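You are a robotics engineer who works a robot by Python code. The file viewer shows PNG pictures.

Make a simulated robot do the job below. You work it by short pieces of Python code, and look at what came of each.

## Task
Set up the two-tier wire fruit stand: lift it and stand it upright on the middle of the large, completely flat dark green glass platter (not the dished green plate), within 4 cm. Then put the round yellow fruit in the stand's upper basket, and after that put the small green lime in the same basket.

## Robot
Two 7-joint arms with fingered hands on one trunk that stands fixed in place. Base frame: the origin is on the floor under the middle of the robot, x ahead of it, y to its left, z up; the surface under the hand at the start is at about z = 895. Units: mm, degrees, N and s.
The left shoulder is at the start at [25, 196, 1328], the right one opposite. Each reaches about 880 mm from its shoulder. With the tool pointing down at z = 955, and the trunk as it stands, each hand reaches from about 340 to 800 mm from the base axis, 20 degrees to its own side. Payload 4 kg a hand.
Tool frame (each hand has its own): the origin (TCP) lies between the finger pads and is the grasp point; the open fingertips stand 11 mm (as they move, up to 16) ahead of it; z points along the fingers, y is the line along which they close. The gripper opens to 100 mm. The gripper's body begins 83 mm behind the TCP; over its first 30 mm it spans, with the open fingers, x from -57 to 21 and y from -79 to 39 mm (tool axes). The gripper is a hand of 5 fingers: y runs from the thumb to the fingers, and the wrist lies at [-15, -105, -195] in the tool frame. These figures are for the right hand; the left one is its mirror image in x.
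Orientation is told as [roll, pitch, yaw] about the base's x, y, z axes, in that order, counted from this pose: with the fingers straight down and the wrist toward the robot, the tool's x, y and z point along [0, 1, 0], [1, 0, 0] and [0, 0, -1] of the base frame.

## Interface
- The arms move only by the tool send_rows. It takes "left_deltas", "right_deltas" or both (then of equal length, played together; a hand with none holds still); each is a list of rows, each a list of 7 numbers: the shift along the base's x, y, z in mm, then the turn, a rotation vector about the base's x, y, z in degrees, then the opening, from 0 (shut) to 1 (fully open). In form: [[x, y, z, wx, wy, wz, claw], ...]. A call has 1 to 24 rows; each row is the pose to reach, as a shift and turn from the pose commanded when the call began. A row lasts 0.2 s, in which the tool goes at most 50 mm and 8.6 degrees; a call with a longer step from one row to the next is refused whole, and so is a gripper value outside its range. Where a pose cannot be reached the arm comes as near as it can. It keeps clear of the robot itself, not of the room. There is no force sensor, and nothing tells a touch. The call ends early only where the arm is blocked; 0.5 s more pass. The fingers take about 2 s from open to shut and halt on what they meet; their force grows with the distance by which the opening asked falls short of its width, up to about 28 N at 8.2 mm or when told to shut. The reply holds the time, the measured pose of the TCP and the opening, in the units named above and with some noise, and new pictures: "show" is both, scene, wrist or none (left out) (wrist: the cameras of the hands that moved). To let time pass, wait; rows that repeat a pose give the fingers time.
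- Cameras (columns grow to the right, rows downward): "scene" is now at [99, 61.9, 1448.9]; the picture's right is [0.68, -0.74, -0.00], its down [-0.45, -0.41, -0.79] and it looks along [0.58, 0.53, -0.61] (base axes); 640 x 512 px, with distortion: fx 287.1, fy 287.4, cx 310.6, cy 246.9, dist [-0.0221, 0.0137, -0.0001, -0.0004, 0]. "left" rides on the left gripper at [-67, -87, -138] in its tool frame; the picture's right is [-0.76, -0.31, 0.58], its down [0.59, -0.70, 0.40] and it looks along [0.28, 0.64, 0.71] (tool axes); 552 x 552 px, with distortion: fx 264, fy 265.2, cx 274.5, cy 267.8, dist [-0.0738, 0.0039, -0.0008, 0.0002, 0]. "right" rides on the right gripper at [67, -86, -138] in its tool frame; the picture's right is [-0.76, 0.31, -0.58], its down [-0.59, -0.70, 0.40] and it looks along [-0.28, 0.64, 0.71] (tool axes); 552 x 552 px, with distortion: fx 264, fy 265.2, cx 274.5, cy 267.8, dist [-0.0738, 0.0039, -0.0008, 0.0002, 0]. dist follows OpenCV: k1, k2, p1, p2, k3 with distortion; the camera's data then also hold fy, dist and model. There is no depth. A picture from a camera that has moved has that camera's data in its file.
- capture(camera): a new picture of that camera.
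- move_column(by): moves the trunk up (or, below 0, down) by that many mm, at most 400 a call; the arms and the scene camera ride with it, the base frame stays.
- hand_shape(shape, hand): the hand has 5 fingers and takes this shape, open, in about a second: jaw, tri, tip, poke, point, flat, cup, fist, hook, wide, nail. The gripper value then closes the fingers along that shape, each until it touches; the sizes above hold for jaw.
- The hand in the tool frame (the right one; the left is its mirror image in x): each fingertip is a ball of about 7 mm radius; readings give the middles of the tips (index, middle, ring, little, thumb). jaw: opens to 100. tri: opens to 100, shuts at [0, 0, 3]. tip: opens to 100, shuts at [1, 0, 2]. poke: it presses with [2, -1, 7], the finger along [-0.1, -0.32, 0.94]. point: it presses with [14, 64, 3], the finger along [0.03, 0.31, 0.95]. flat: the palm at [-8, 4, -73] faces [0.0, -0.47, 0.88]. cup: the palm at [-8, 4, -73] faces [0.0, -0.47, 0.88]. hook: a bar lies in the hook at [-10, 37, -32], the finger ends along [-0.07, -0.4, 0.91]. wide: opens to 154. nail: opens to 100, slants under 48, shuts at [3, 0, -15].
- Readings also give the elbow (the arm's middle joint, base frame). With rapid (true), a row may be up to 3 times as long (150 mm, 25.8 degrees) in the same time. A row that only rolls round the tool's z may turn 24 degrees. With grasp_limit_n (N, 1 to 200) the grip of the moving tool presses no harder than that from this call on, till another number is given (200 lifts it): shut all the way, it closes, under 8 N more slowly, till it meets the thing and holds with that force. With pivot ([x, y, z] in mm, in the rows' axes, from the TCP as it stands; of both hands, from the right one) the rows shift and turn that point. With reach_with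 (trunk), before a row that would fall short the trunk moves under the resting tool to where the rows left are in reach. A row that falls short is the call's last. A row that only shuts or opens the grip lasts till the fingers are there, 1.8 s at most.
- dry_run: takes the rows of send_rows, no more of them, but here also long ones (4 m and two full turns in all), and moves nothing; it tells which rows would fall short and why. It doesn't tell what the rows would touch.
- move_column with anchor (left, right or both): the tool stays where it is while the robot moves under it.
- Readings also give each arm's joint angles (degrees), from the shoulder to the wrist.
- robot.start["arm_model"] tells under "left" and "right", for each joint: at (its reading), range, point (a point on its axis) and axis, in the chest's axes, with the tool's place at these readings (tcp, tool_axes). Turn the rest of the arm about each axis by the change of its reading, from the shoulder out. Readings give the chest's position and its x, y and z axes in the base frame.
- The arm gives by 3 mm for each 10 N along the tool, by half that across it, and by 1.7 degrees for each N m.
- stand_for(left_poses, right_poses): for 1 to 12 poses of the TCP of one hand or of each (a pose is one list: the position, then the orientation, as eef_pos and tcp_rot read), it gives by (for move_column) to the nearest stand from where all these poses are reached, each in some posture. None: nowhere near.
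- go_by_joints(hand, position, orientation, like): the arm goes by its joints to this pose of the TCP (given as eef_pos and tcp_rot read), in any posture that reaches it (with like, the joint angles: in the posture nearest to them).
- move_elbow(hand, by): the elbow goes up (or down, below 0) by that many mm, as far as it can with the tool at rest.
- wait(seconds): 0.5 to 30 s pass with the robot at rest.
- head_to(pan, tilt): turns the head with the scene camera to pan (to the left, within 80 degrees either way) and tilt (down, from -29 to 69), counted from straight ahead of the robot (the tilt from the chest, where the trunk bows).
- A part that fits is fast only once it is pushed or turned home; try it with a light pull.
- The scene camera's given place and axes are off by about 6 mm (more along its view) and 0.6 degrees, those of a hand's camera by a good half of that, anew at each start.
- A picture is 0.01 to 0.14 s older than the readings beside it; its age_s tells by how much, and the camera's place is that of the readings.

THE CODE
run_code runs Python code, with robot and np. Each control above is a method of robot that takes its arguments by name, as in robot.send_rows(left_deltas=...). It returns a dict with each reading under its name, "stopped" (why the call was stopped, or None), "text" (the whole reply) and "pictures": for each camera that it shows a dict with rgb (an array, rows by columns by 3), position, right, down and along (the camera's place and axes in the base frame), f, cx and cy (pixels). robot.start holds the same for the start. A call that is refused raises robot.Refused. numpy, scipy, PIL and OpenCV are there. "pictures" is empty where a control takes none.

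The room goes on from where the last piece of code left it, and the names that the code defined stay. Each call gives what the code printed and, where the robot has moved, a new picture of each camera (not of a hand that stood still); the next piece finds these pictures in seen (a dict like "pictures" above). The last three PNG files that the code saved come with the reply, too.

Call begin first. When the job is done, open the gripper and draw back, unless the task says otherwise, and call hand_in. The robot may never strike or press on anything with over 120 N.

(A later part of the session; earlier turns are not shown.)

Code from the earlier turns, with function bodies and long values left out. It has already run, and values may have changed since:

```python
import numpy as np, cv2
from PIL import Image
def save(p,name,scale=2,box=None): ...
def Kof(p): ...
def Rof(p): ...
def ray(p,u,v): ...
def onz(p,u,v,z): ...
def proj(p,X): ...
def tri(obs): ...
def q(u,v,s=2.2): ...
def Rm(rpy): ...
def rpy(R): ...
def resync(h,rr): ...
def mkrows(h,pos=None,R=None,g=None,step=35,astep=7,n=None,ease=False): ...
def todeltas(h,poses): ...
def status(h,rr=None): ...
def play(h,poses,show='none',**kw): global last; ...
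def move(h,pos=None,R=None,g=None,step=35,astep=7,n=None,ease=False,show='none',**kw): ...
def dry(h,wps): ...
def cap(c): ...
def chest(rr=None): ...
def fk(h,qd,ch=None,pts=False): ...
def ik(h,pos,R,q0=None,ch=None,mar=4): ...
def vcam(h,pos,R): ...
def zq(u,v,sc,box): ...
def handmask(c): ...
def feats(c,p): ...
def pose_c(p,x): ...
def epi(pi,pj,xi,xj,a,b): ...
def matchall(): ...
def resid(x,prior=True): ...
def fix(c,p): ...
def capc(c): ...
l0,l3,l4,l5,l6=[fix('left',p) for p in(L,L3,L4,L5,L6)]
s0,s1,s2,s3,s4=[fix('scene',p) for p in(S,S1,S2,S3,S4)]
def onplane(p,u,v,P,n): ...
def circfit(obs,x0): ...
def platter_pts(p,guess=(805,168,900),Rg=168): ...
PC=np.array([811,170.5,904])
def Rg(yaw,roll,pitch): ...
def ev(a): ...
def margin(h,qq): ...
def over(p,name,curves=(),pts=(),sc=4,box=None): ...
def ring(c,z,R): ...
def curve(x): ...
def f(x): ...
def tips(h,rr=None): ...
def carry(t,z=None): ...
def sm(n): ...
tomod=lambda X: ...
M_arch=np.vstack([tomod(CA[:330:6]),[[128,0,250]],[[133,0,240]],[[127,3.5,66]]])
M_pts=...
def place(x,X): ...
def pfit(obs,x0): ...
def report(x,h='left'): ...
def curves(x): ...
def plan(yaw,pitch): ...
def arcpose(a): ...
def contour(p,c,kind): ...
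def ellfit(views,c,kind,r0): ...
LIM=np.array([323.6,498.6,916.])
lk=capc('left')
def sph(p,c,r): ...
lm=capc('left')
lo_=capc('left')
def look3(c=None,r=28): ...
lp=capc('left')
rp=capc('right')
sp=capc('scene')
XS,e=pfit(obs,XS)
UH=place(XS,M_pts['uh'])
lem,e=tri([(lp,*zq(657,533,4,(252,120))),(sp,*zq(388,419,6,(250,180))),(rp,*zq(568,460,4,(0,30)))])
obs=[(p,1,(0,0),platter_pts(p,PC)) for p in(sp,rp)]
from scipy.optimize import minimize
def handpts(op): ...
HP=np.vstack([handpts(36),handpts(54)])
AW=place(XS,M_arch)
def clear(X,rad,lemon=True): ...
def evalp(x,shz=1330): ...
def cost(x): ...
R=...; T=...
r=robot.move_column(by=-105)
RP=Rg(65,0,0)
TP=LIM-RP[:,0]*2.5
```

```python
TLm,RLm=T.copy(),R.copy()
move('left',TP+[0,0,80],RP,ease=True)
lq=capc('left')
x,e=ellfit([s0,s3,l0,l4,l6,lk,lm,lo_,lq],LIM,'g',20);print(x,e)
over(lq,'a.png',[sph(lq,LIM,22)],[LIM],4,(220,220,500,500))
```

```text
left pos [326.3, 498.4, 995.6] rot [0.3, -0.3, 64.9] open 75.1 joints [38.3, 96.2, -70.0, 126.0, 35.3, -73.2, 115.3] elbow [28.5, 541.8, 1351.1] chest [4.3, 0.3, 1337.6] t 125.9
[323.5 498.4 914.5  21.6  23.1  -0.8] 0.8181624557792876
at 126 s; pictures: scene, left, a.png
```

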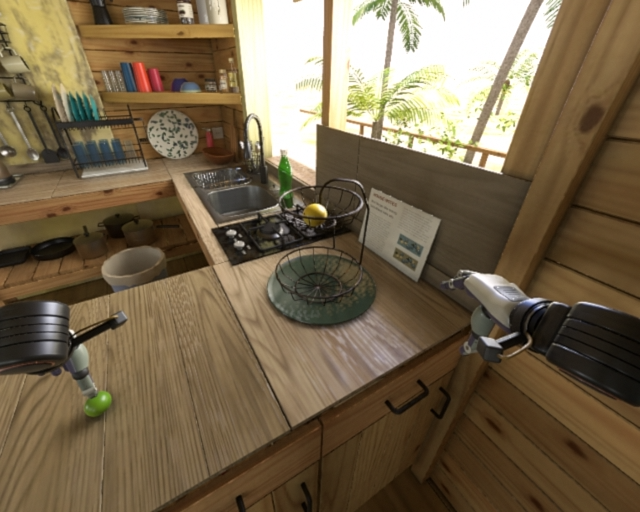

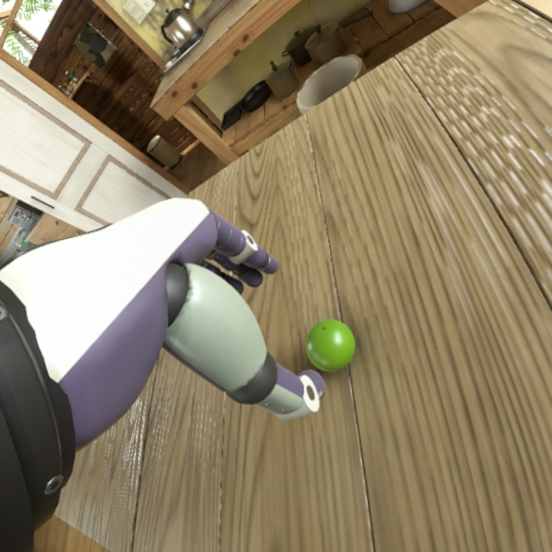

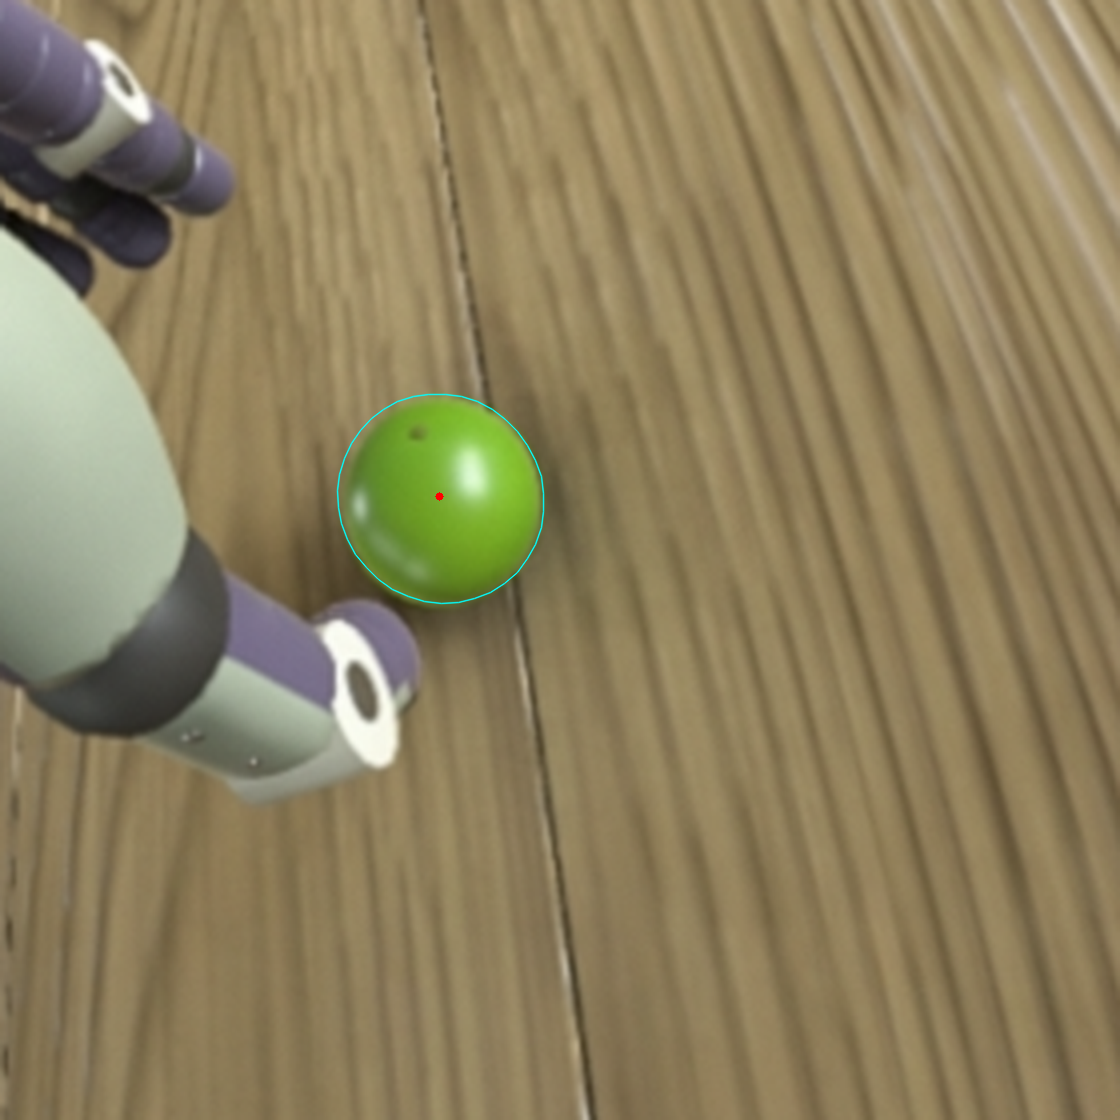

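```python
TP=np.array([323.6,498.3,916.5])-RP[:,0]*2.5
move('left',TP,RP,step=18,ease=True)
move('left',g=0.52,n=1)
move('left',g=0.0,n=2,grasp_limit_n=12)
last=robot.wait(seconds=1.0);status('left');print(last['left_fingertips'])
l1=capc('left')
move('left',TP+[0,0,30],n=5);l2=capc('left')
last=robot.wait(seconds=1.0);status('left');print(last['left_fingertips']);l3_=capc('left')
Image.fromarray(np.hstack([p['rgb'][220:420,200:380] for p in(l1,l2,l3_)])).resize((1620,600),Image.LANCZOS).save('a.png')
path=[(TP+[0,0,150],RP),((520,380,1250),Rg(25,0,-10)),((700,270,1290),Rg(-10,8,-20)),(TLm+[0,0,110],RLm),(TLm,RLm)]
d=dry('left',path)
```

```text
left pos [325.8, 496.7, 916.5] rot [0.3, -0.3, 64.9] open 75.1 joints [32.8, 87.9, -74.4, 117.8, 26.0, -69.3, 121.5] elbow [52.6, 538.0, 1303.9] chest [4.2, 0.2, 1337.6] t 127.7
left pos [324.8, 497.4, 917.0] rot [0.3, -0.3, 64.9] open 53.7 joints [32.7, 88.1, -74.5, 117.9, 25.9, -69.2, 121.8] elbow [52.7, 540.6, 1308.8] chest [4.1, 0.3, 1337.6] t 129.9
left pos [326.3, 497.9, 916.5] rot [0.3, -0.3, 64.9] open 31.1 joints [32.7, 87.9, -74.4, 117.7, 26.0, -69.3, 121.6] elbow [53.0, 536.2, 1304.8] chest [4.3, 0.3, 1337.6] t 132.2
left pos [326.6, 497.9, 917.0] rot [0.3, -0.3, 64.9] open 31.1 joints [32.8, 87.9, -74.4, 117.7, 26.1, -69.3, 121.6] elbow [53.0, 536.2, 1304.8] chest [4.2, 0.3, 1337.6] t 133.2
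[[-5.8, 21.1, 3.9], [11.0, 22.5, 2.9], [28.5, 15.3, 0.4], [43.5, 17.4, -10.9], [0.4, -25.4, 1.2]]
left pos [327.3, 496.9, 947.8] rot [0.3, -0.3, 64.9] open 30.3 joints [34.2, 91.1, -72.3, 121.2, 29.3, -70.9, 119.3] elbow [43.7, 541.3, 1320.7] chest [4.1, 0.3, 1337.6] t 134.6
left pos [327.7, 497.2, 947.9] rot [0.3, -0.3, 64.9] open 30.3 joints [34.2, 91.2, -72.3, 121.2, 29.3, -70.8, 119.4] elbow [43.5, 542.7, 1323.6] chest [4.2, 0.3, 1337.6] t 135.6
[[-5.8, 21.1, 3.9], [11.0, 20.2, 2.9], [28.5, 15.3, 0.4], [43.5, 17.4, -10.9], [-0.3, -27.5, 2.8]]
every row is in reach
left fingertips at the last pose, as now bent (base frame): [[835.0, 190.0, 1180.0], [842.0, 204.0, 1185.0], [844.0, 222.0, 1189.0], [847.0, 233.0, 1204.0], [798.0, 217.0, 1167.0]]
at 136 s; pictures: scene, left, a.png
```

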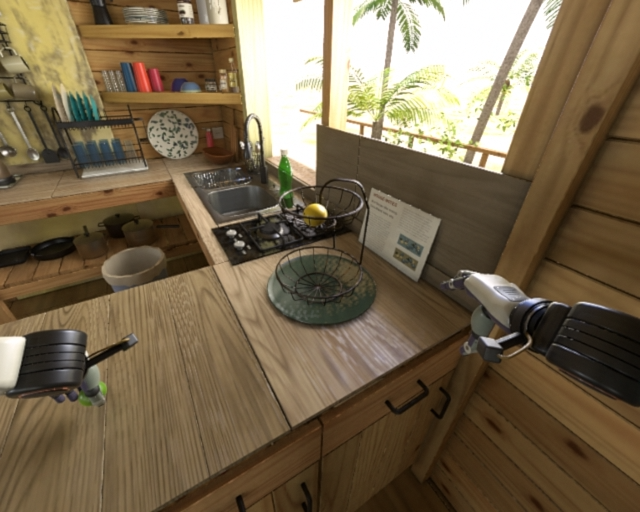

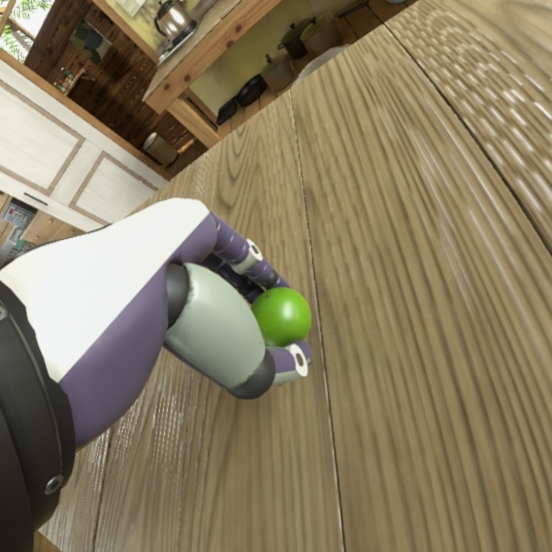

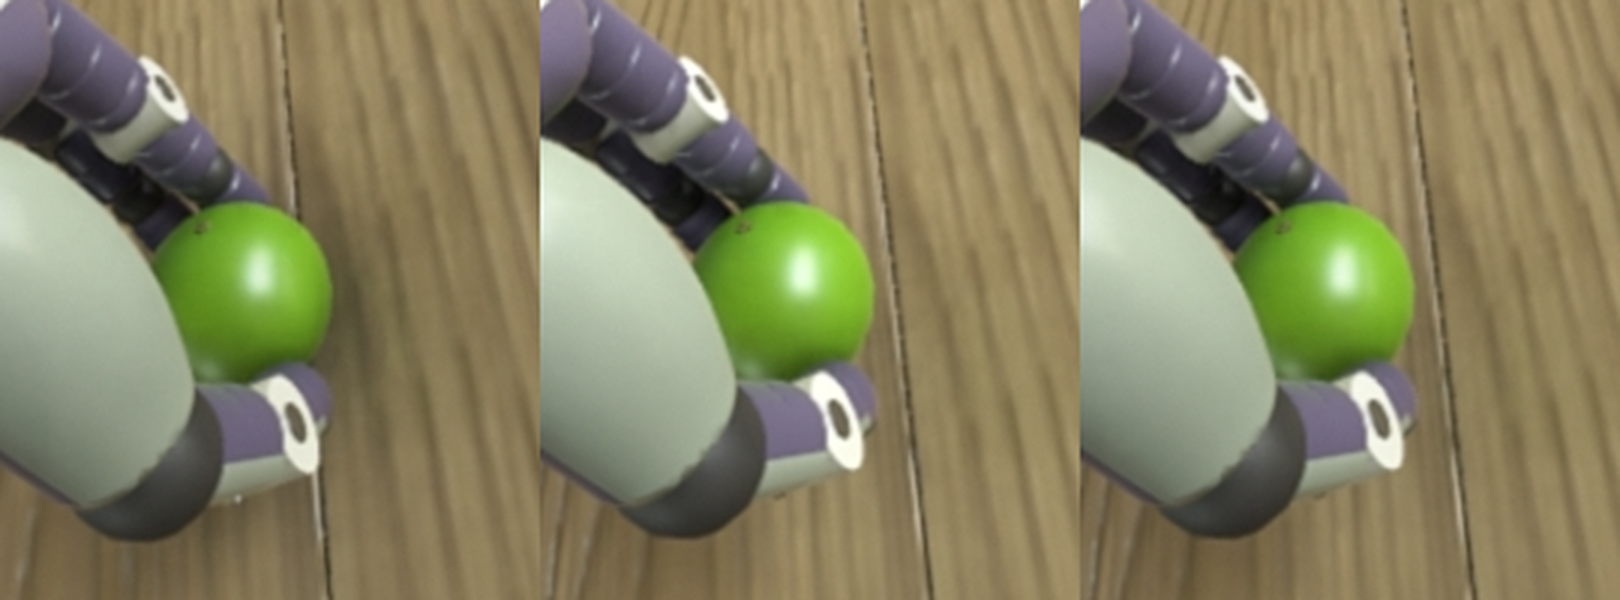

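```python
for p_,R__ in path[:4]:
    rr=move('left',p_,R__,ease=True)
    if rr['stopped'] or np.linalg.norm(np.array(rr['left_eef_pos'])-p_)>6: break
else:
    move('left',TLm+[0,0,40],RLm,step=15)
def look4(c=None,r=22):
    a,b,d_=capc('left'),capc('scene'),capc('right')
    ex=lambda p:[] if c is None else [sph(p,c,r)]
    over(a,'a.png',curves(XS)[:1]+curves(XS)[3:]+ex(a),[],3,(150,150,552,552));over(b,'b.png',ex(b),[],7,(240,110,400,270));over(d_,'c.png',curves(XS)[:1]+curves(XS)[3:]+ex(d_),[],6,(90,0,290,170))
    return a,b,d_
CLm=TLm+RLm[:,0]*2
a,b,d_=look4(CLm);print(last['left_fingertips'])
```

```text
left pos [327.2, 497.2, 1066.3] rot [0.3, -0.3, 64.9] open 30.8 joints [41.1, 102.4, -61.8, 130.7, 45.5, -77.1, 108.7] elbow [4.9, 538.6, 1381.0] chest [4.1, 0.3, 1337.6] t 137.1
left pos [521.5, 380.8, 1251.1] rot [-0.1, -10.2, 25.5] open 30.8 joints [64.8, 70.2, -43.7, 116.5, 48.7, -91.2, 59.0] elbow [156.2, 510.3, 1299.4] chest [6.0, -0.5, 1338.2] t 140.2
left pos [699.6, 270.2, 1288.9] rot [8.5, -20.0, -12.6] open 30.2 joints [76.3, 44.4, -49.4, 84.5, 49.6, -66.6, 17.2] elbow [283.1, 420.9, 1292.9] chest [4.5, 0.5, 1339.0] t 142.8
left pos [818.8, 204.6, 1287.1] rot [14.5, -18.4, -30.8] open 30.4 joints [89.3, 17.6, -49.4, 33.0, 62.9, -52.9, -26.5] elbow [358.2, 280.3, 1352.4] chest [4.7, 0.7, 1339.0] t 144.5
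left pos [819.4, 204.6, 1217.9] rot [14.5, -18.5, -30.7] open 30.4 joints [81.1, 20.0, -49.1, 39.1, 60.9, -48.1, -24.3] elbow [357.1, 293.2, 1300.9] chest [4.7, 0.4, 1339.0] t 146.0
[[-5.9, 20.1, 4.2], [11.0, 20.2, 2.9], [28.5, 15.3, 0.4], [43.5, 17.4, -10.9], [0.4, -26.6, 2.9]]
at 146 s; pictures: scene, left, a.png, b.png, c.png
```

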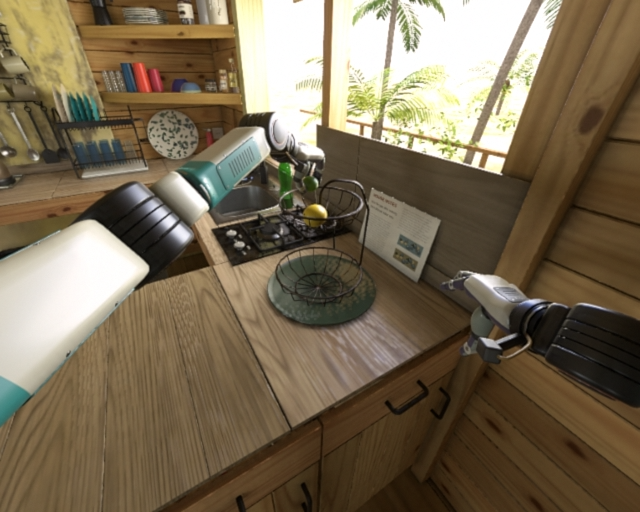

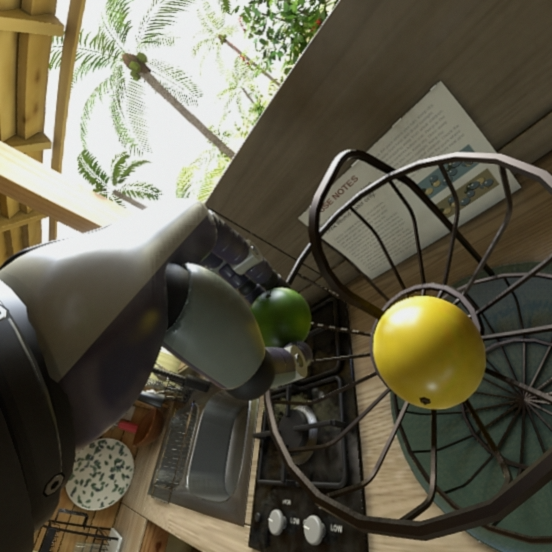

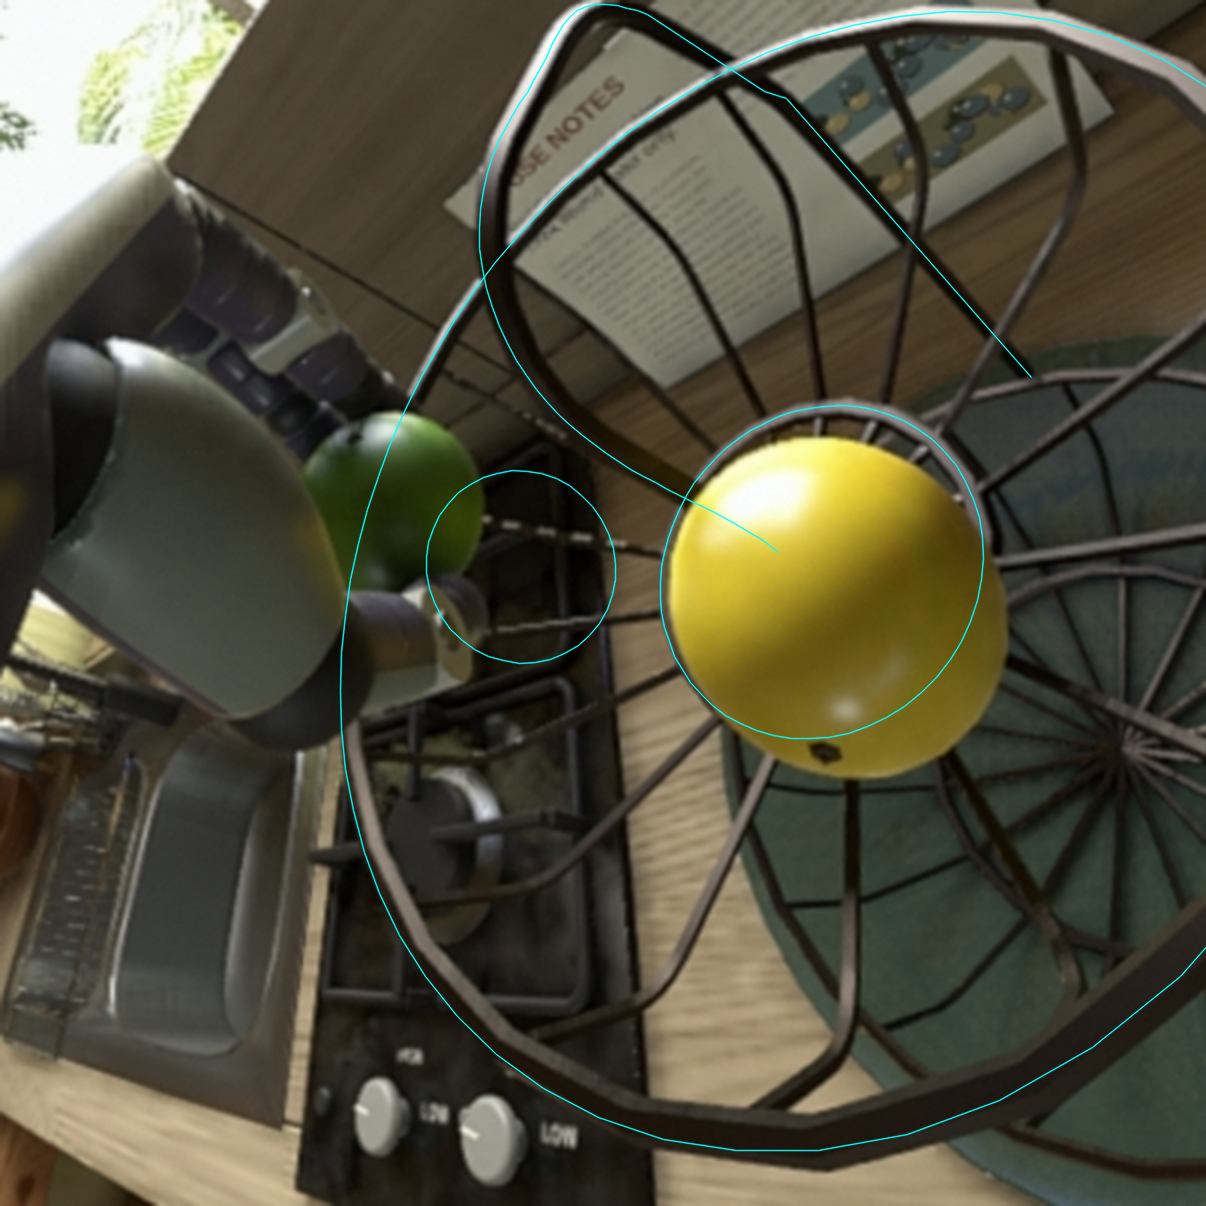

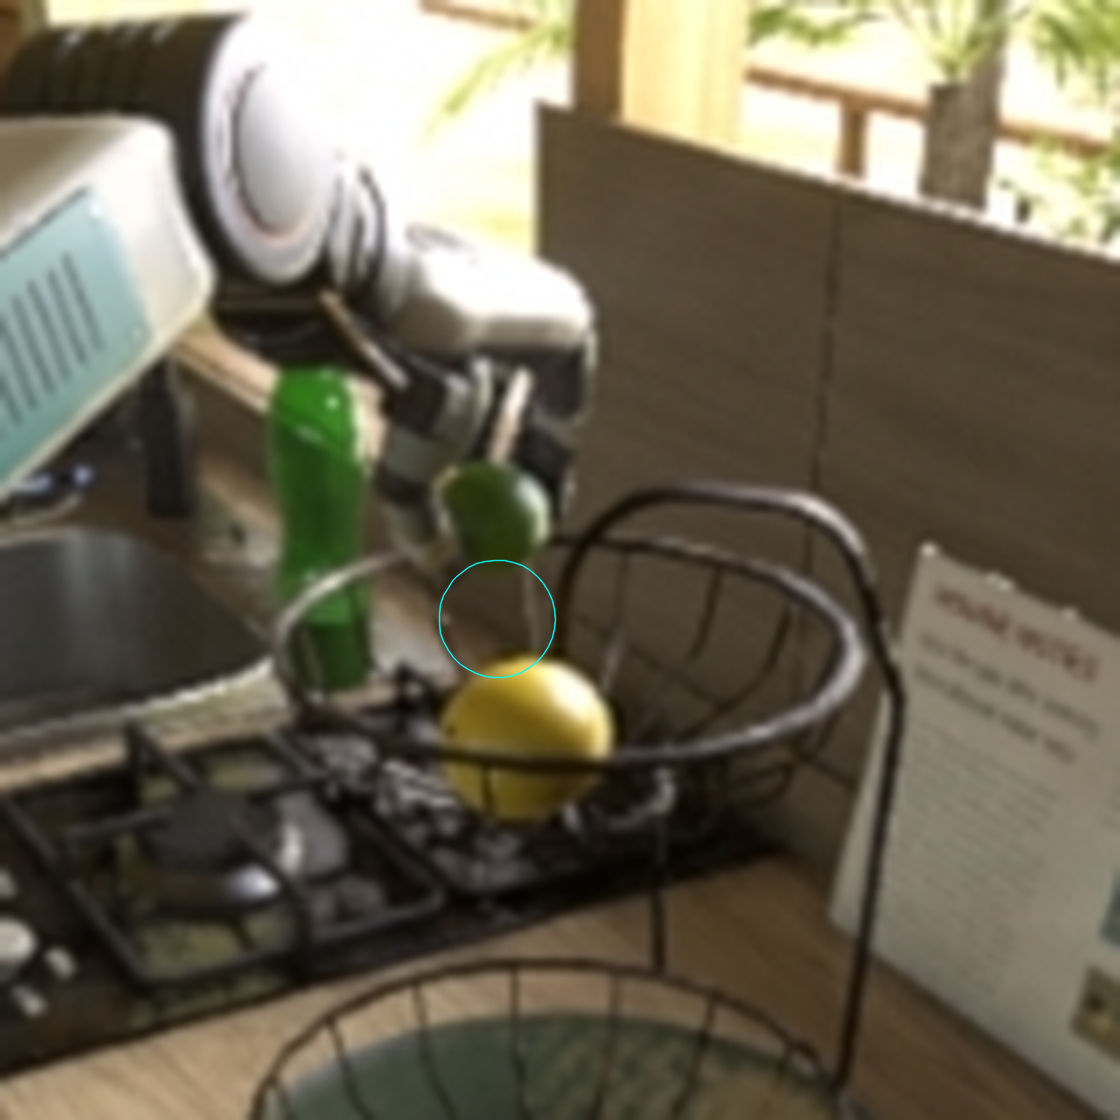

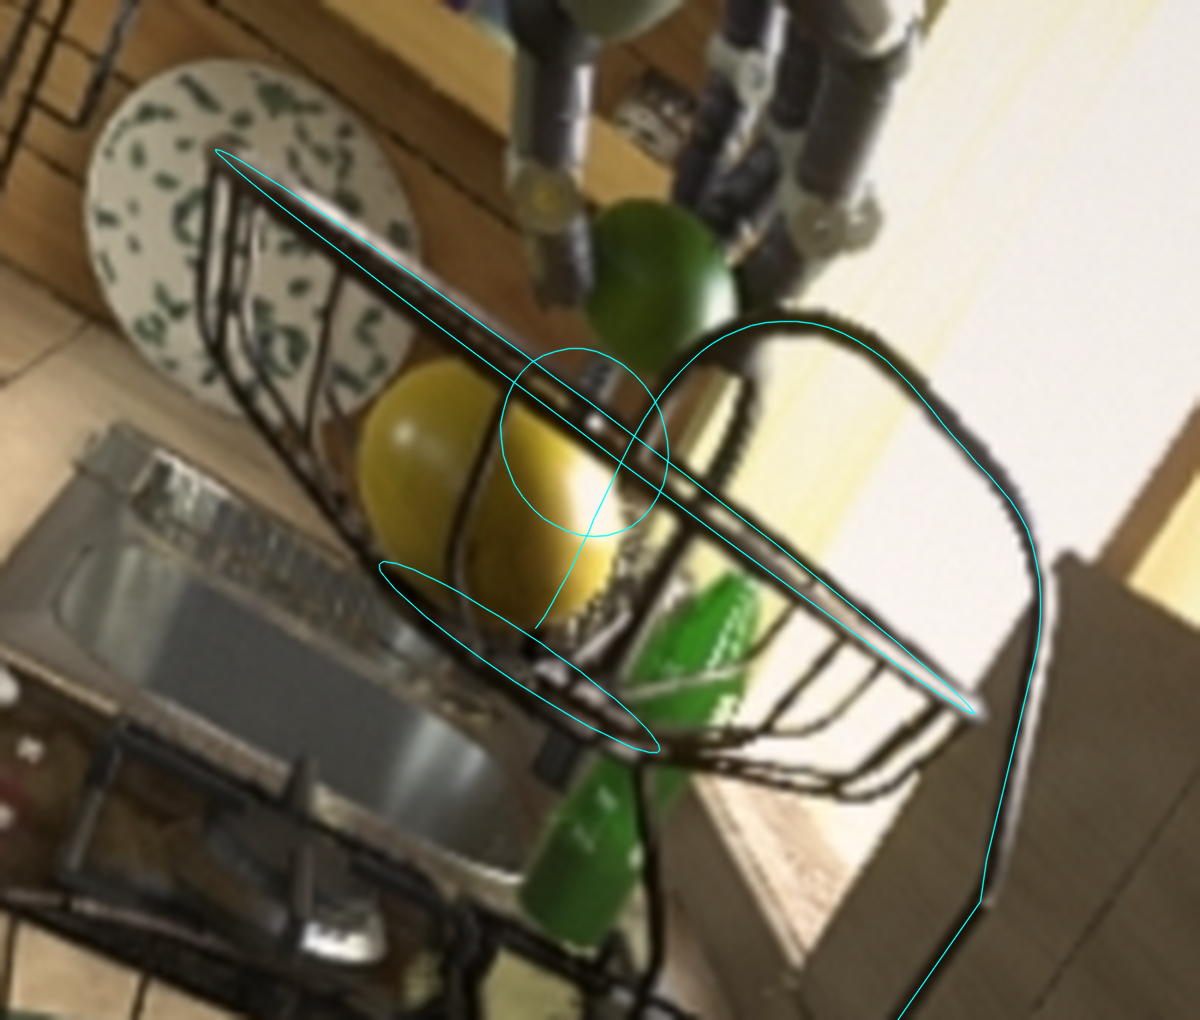

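```python
s_ref=b
move('left',TLm+[0,0,10],RLm,step=8)
move('left',TLm+[0,0,-2],RLm,n=4)
a,b,d_=look4(CLm+[0,0,-2]);print(last['left_fingertips'],tips('left')-UH)
```

```text
left pos [819.5, 204.9, 1189.6] rot [14.5, -18.4, -30.8] open 30.4 joints [79.2, 20.8, -51.9, 39.5, 62.8, -45.0, -24.0] elbow [352.3, 293.8, 1291.5] chest [3.7, 0.2, 1336.9] t 147.3
left pos [820.1, 205.3, 1175.4] rot [14.4, -18.4, -30.8] open 30.4 joints [78.2, 20.5, -51.7, 39.2, 62.7, -43.9, -24.5] elbow [348.9, 293.1, 1284.8] chest [4.2, 0.3, 1336.9] t 148.6
[[-5.9, 20.1, 4.2], [11.0, 20.2, 2.9], [28.5, 15.3, 0.4], [43.5, 17.4, -10.9], [0.4, -26.6, 2.9]] [[42.1 16.7 48.2]
 [48.9 31.3 53.4]
 [51.4 48.8 58.3]
 [55.1 60.2 72.9]
 [ 6.2 44.8 36.2]]
at 149 s; pictures: scene, left, a.png, b.png, c.png
```

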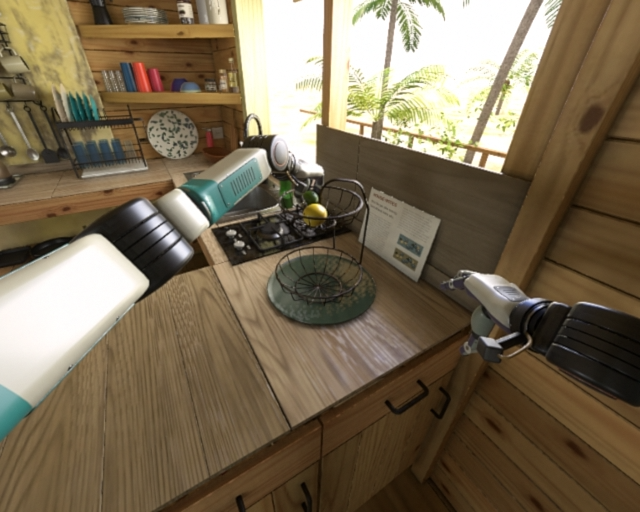

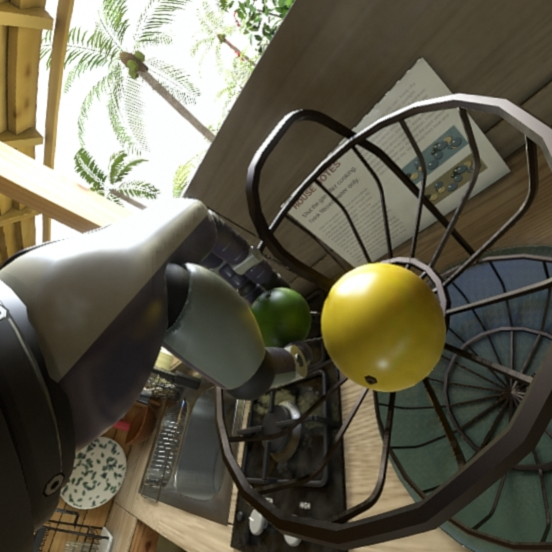

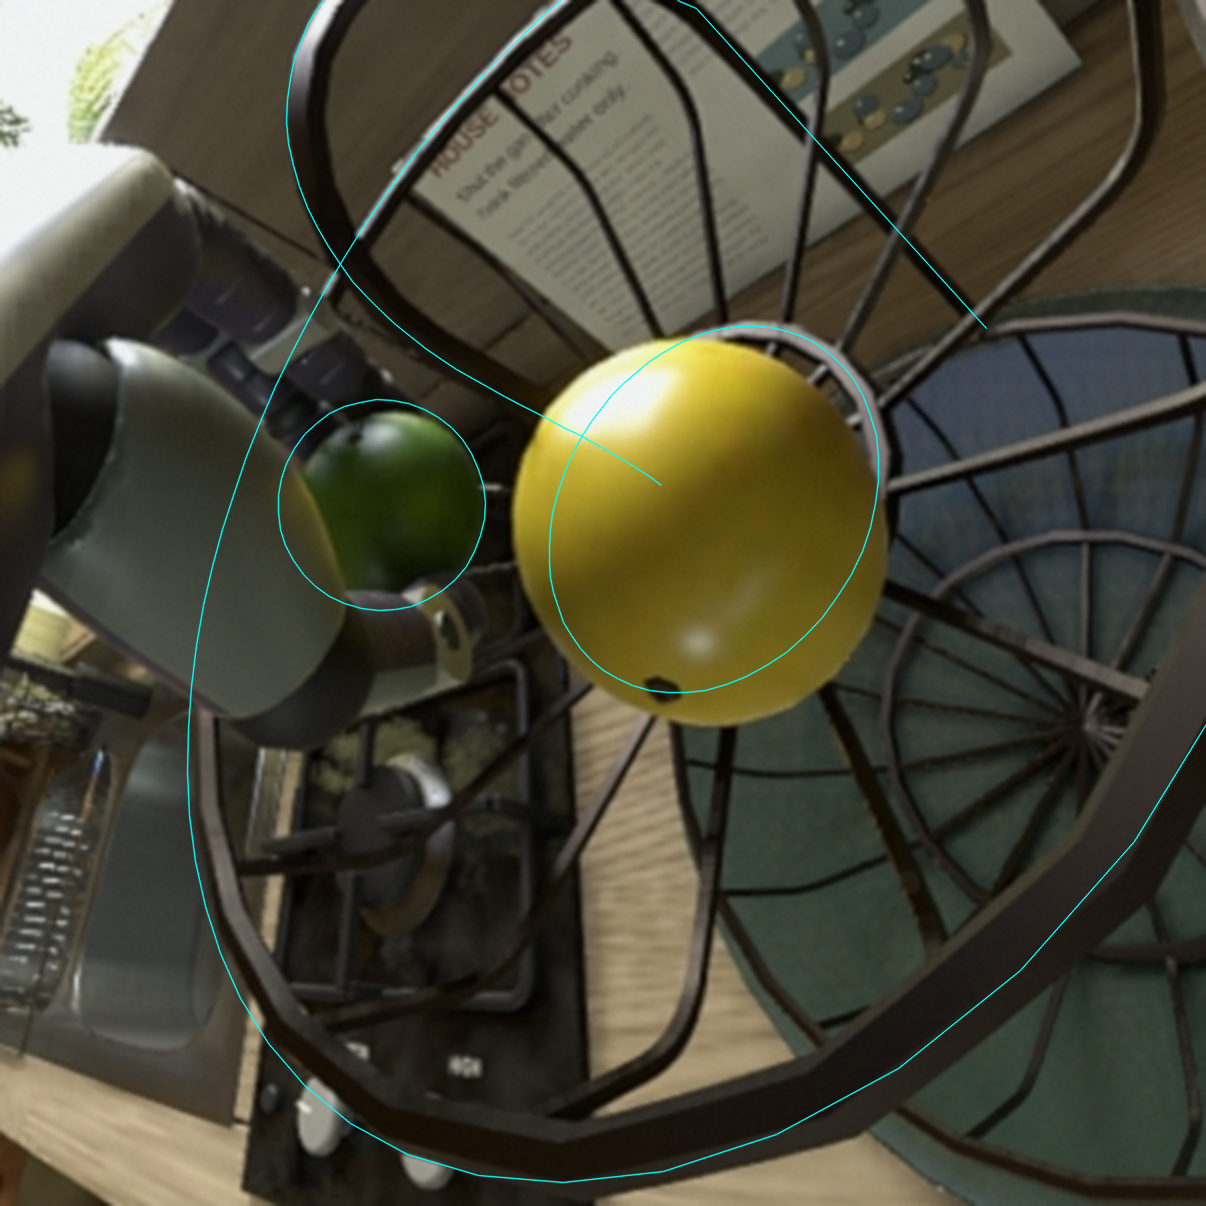

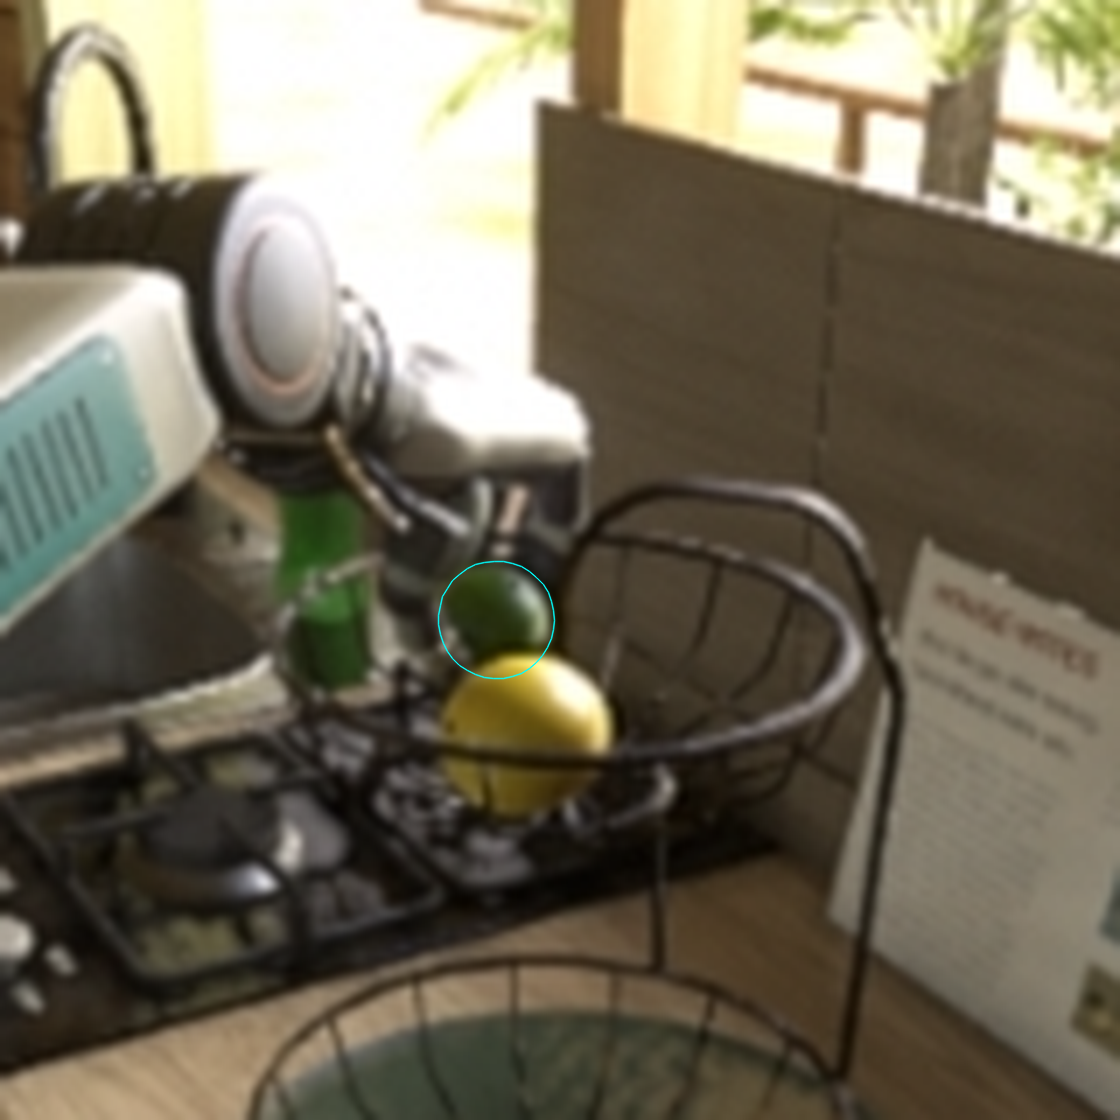

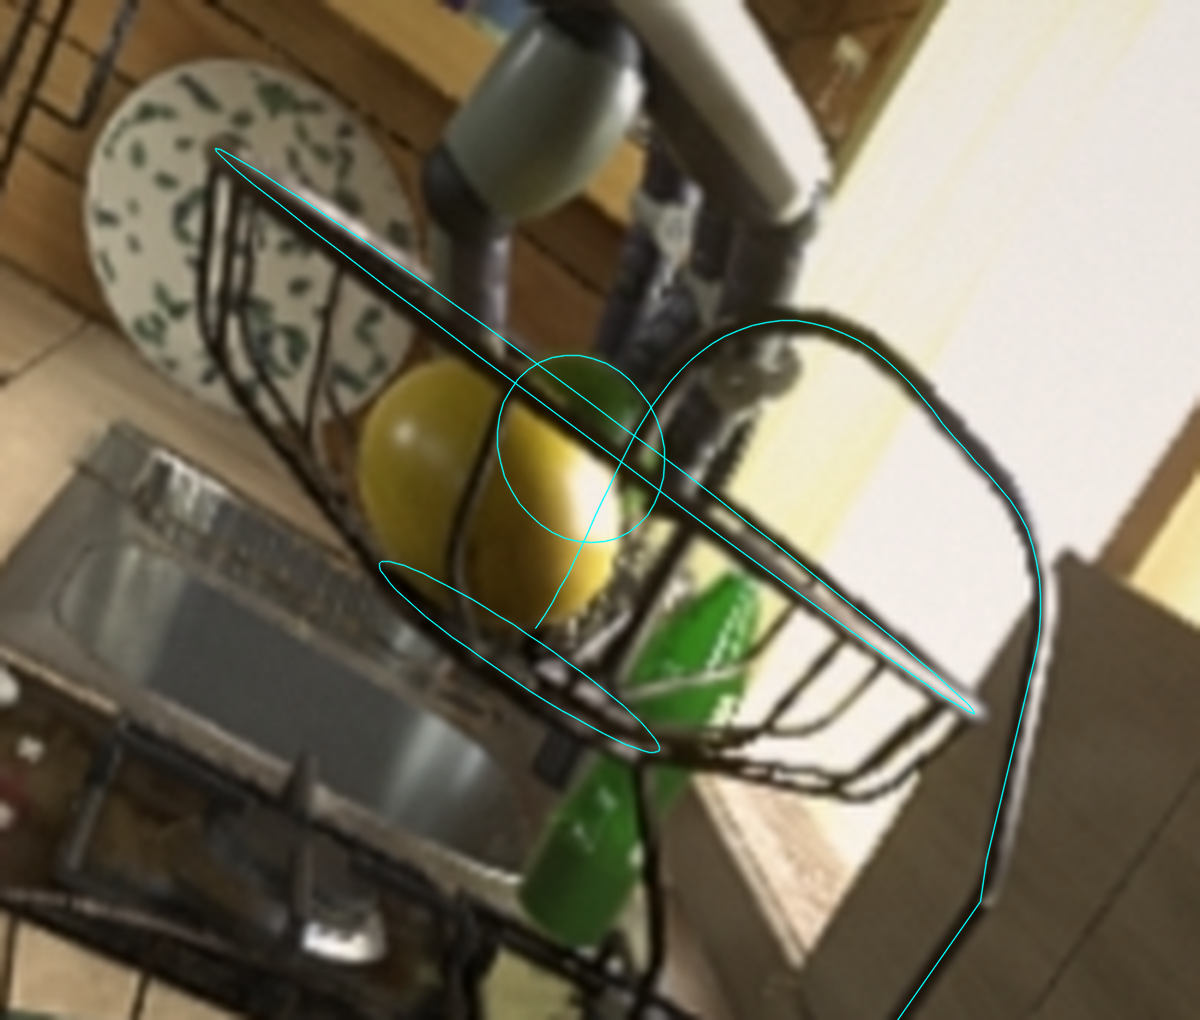

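```python
move('left',TLm+[-1,-1,-7],RLm,n=3)
for g in(0.33,0.40,0.47,0.52): move('left',g=g,n=2)
last=robot.wait(seconds=1.0)
a,b,d_=look4()
```

```text
left pos [817.1, 205.7, 1171.6] rot [14.4, -18.4, -30.7] open 30.4 joints [77.4, 20.8, -51.8, 40.1, 62.2, -43.6, -23.8] elbow [347.5, 297.1, 1282.9] chest [3.7, 0.2, 1337.9] t 149.7
left pos [818.2, 203.7, 1169.2] rot [14.4, -18.4, -30.8] open 32.8 joints [77.4, 20.9, -51.7, 40.2, 62.2, -43.6, -23.8] elbow [350.7, 296.5, 1279.6] chest [5.4, -0.8, 1337.9] t 150.8
left pos [818.6, 203.8, 1169.7] rot [14.4, -18.4, -30.8] open 38.7 joints [77.5, 20.7, -51.7, 39.8, 62.3, -43.6, -24.1] elbow [349.3, 294.5, 1278.9] chest [5.2, -0.6, 1337.9] t 151.9
left pos [818.6, 203.9, 1169.6] rot [14.4, -18.4, -30.8] open 46.7 joints [77.5, 20.7, -51.7, 39.8, 62.3, -43.6, -24.1] elbow [349.3, 294.5, 1278.9] chest [5.2, -0.6, 1337.9] t 152.6
left pos [817.9, 203.9, 1169.7] rot [14.5, -18.4, -30.8] open 53.2 joints [77.4, 20.9, -51.7, 40.2, 62.1, -43.6, -23.7] elbow [350.2, 293.4, 1279.1] chest [4.4, 1.4, 1337.3] t 154.1
at 155 s; pictures: scene, left, a.png, b.png, c.png
```

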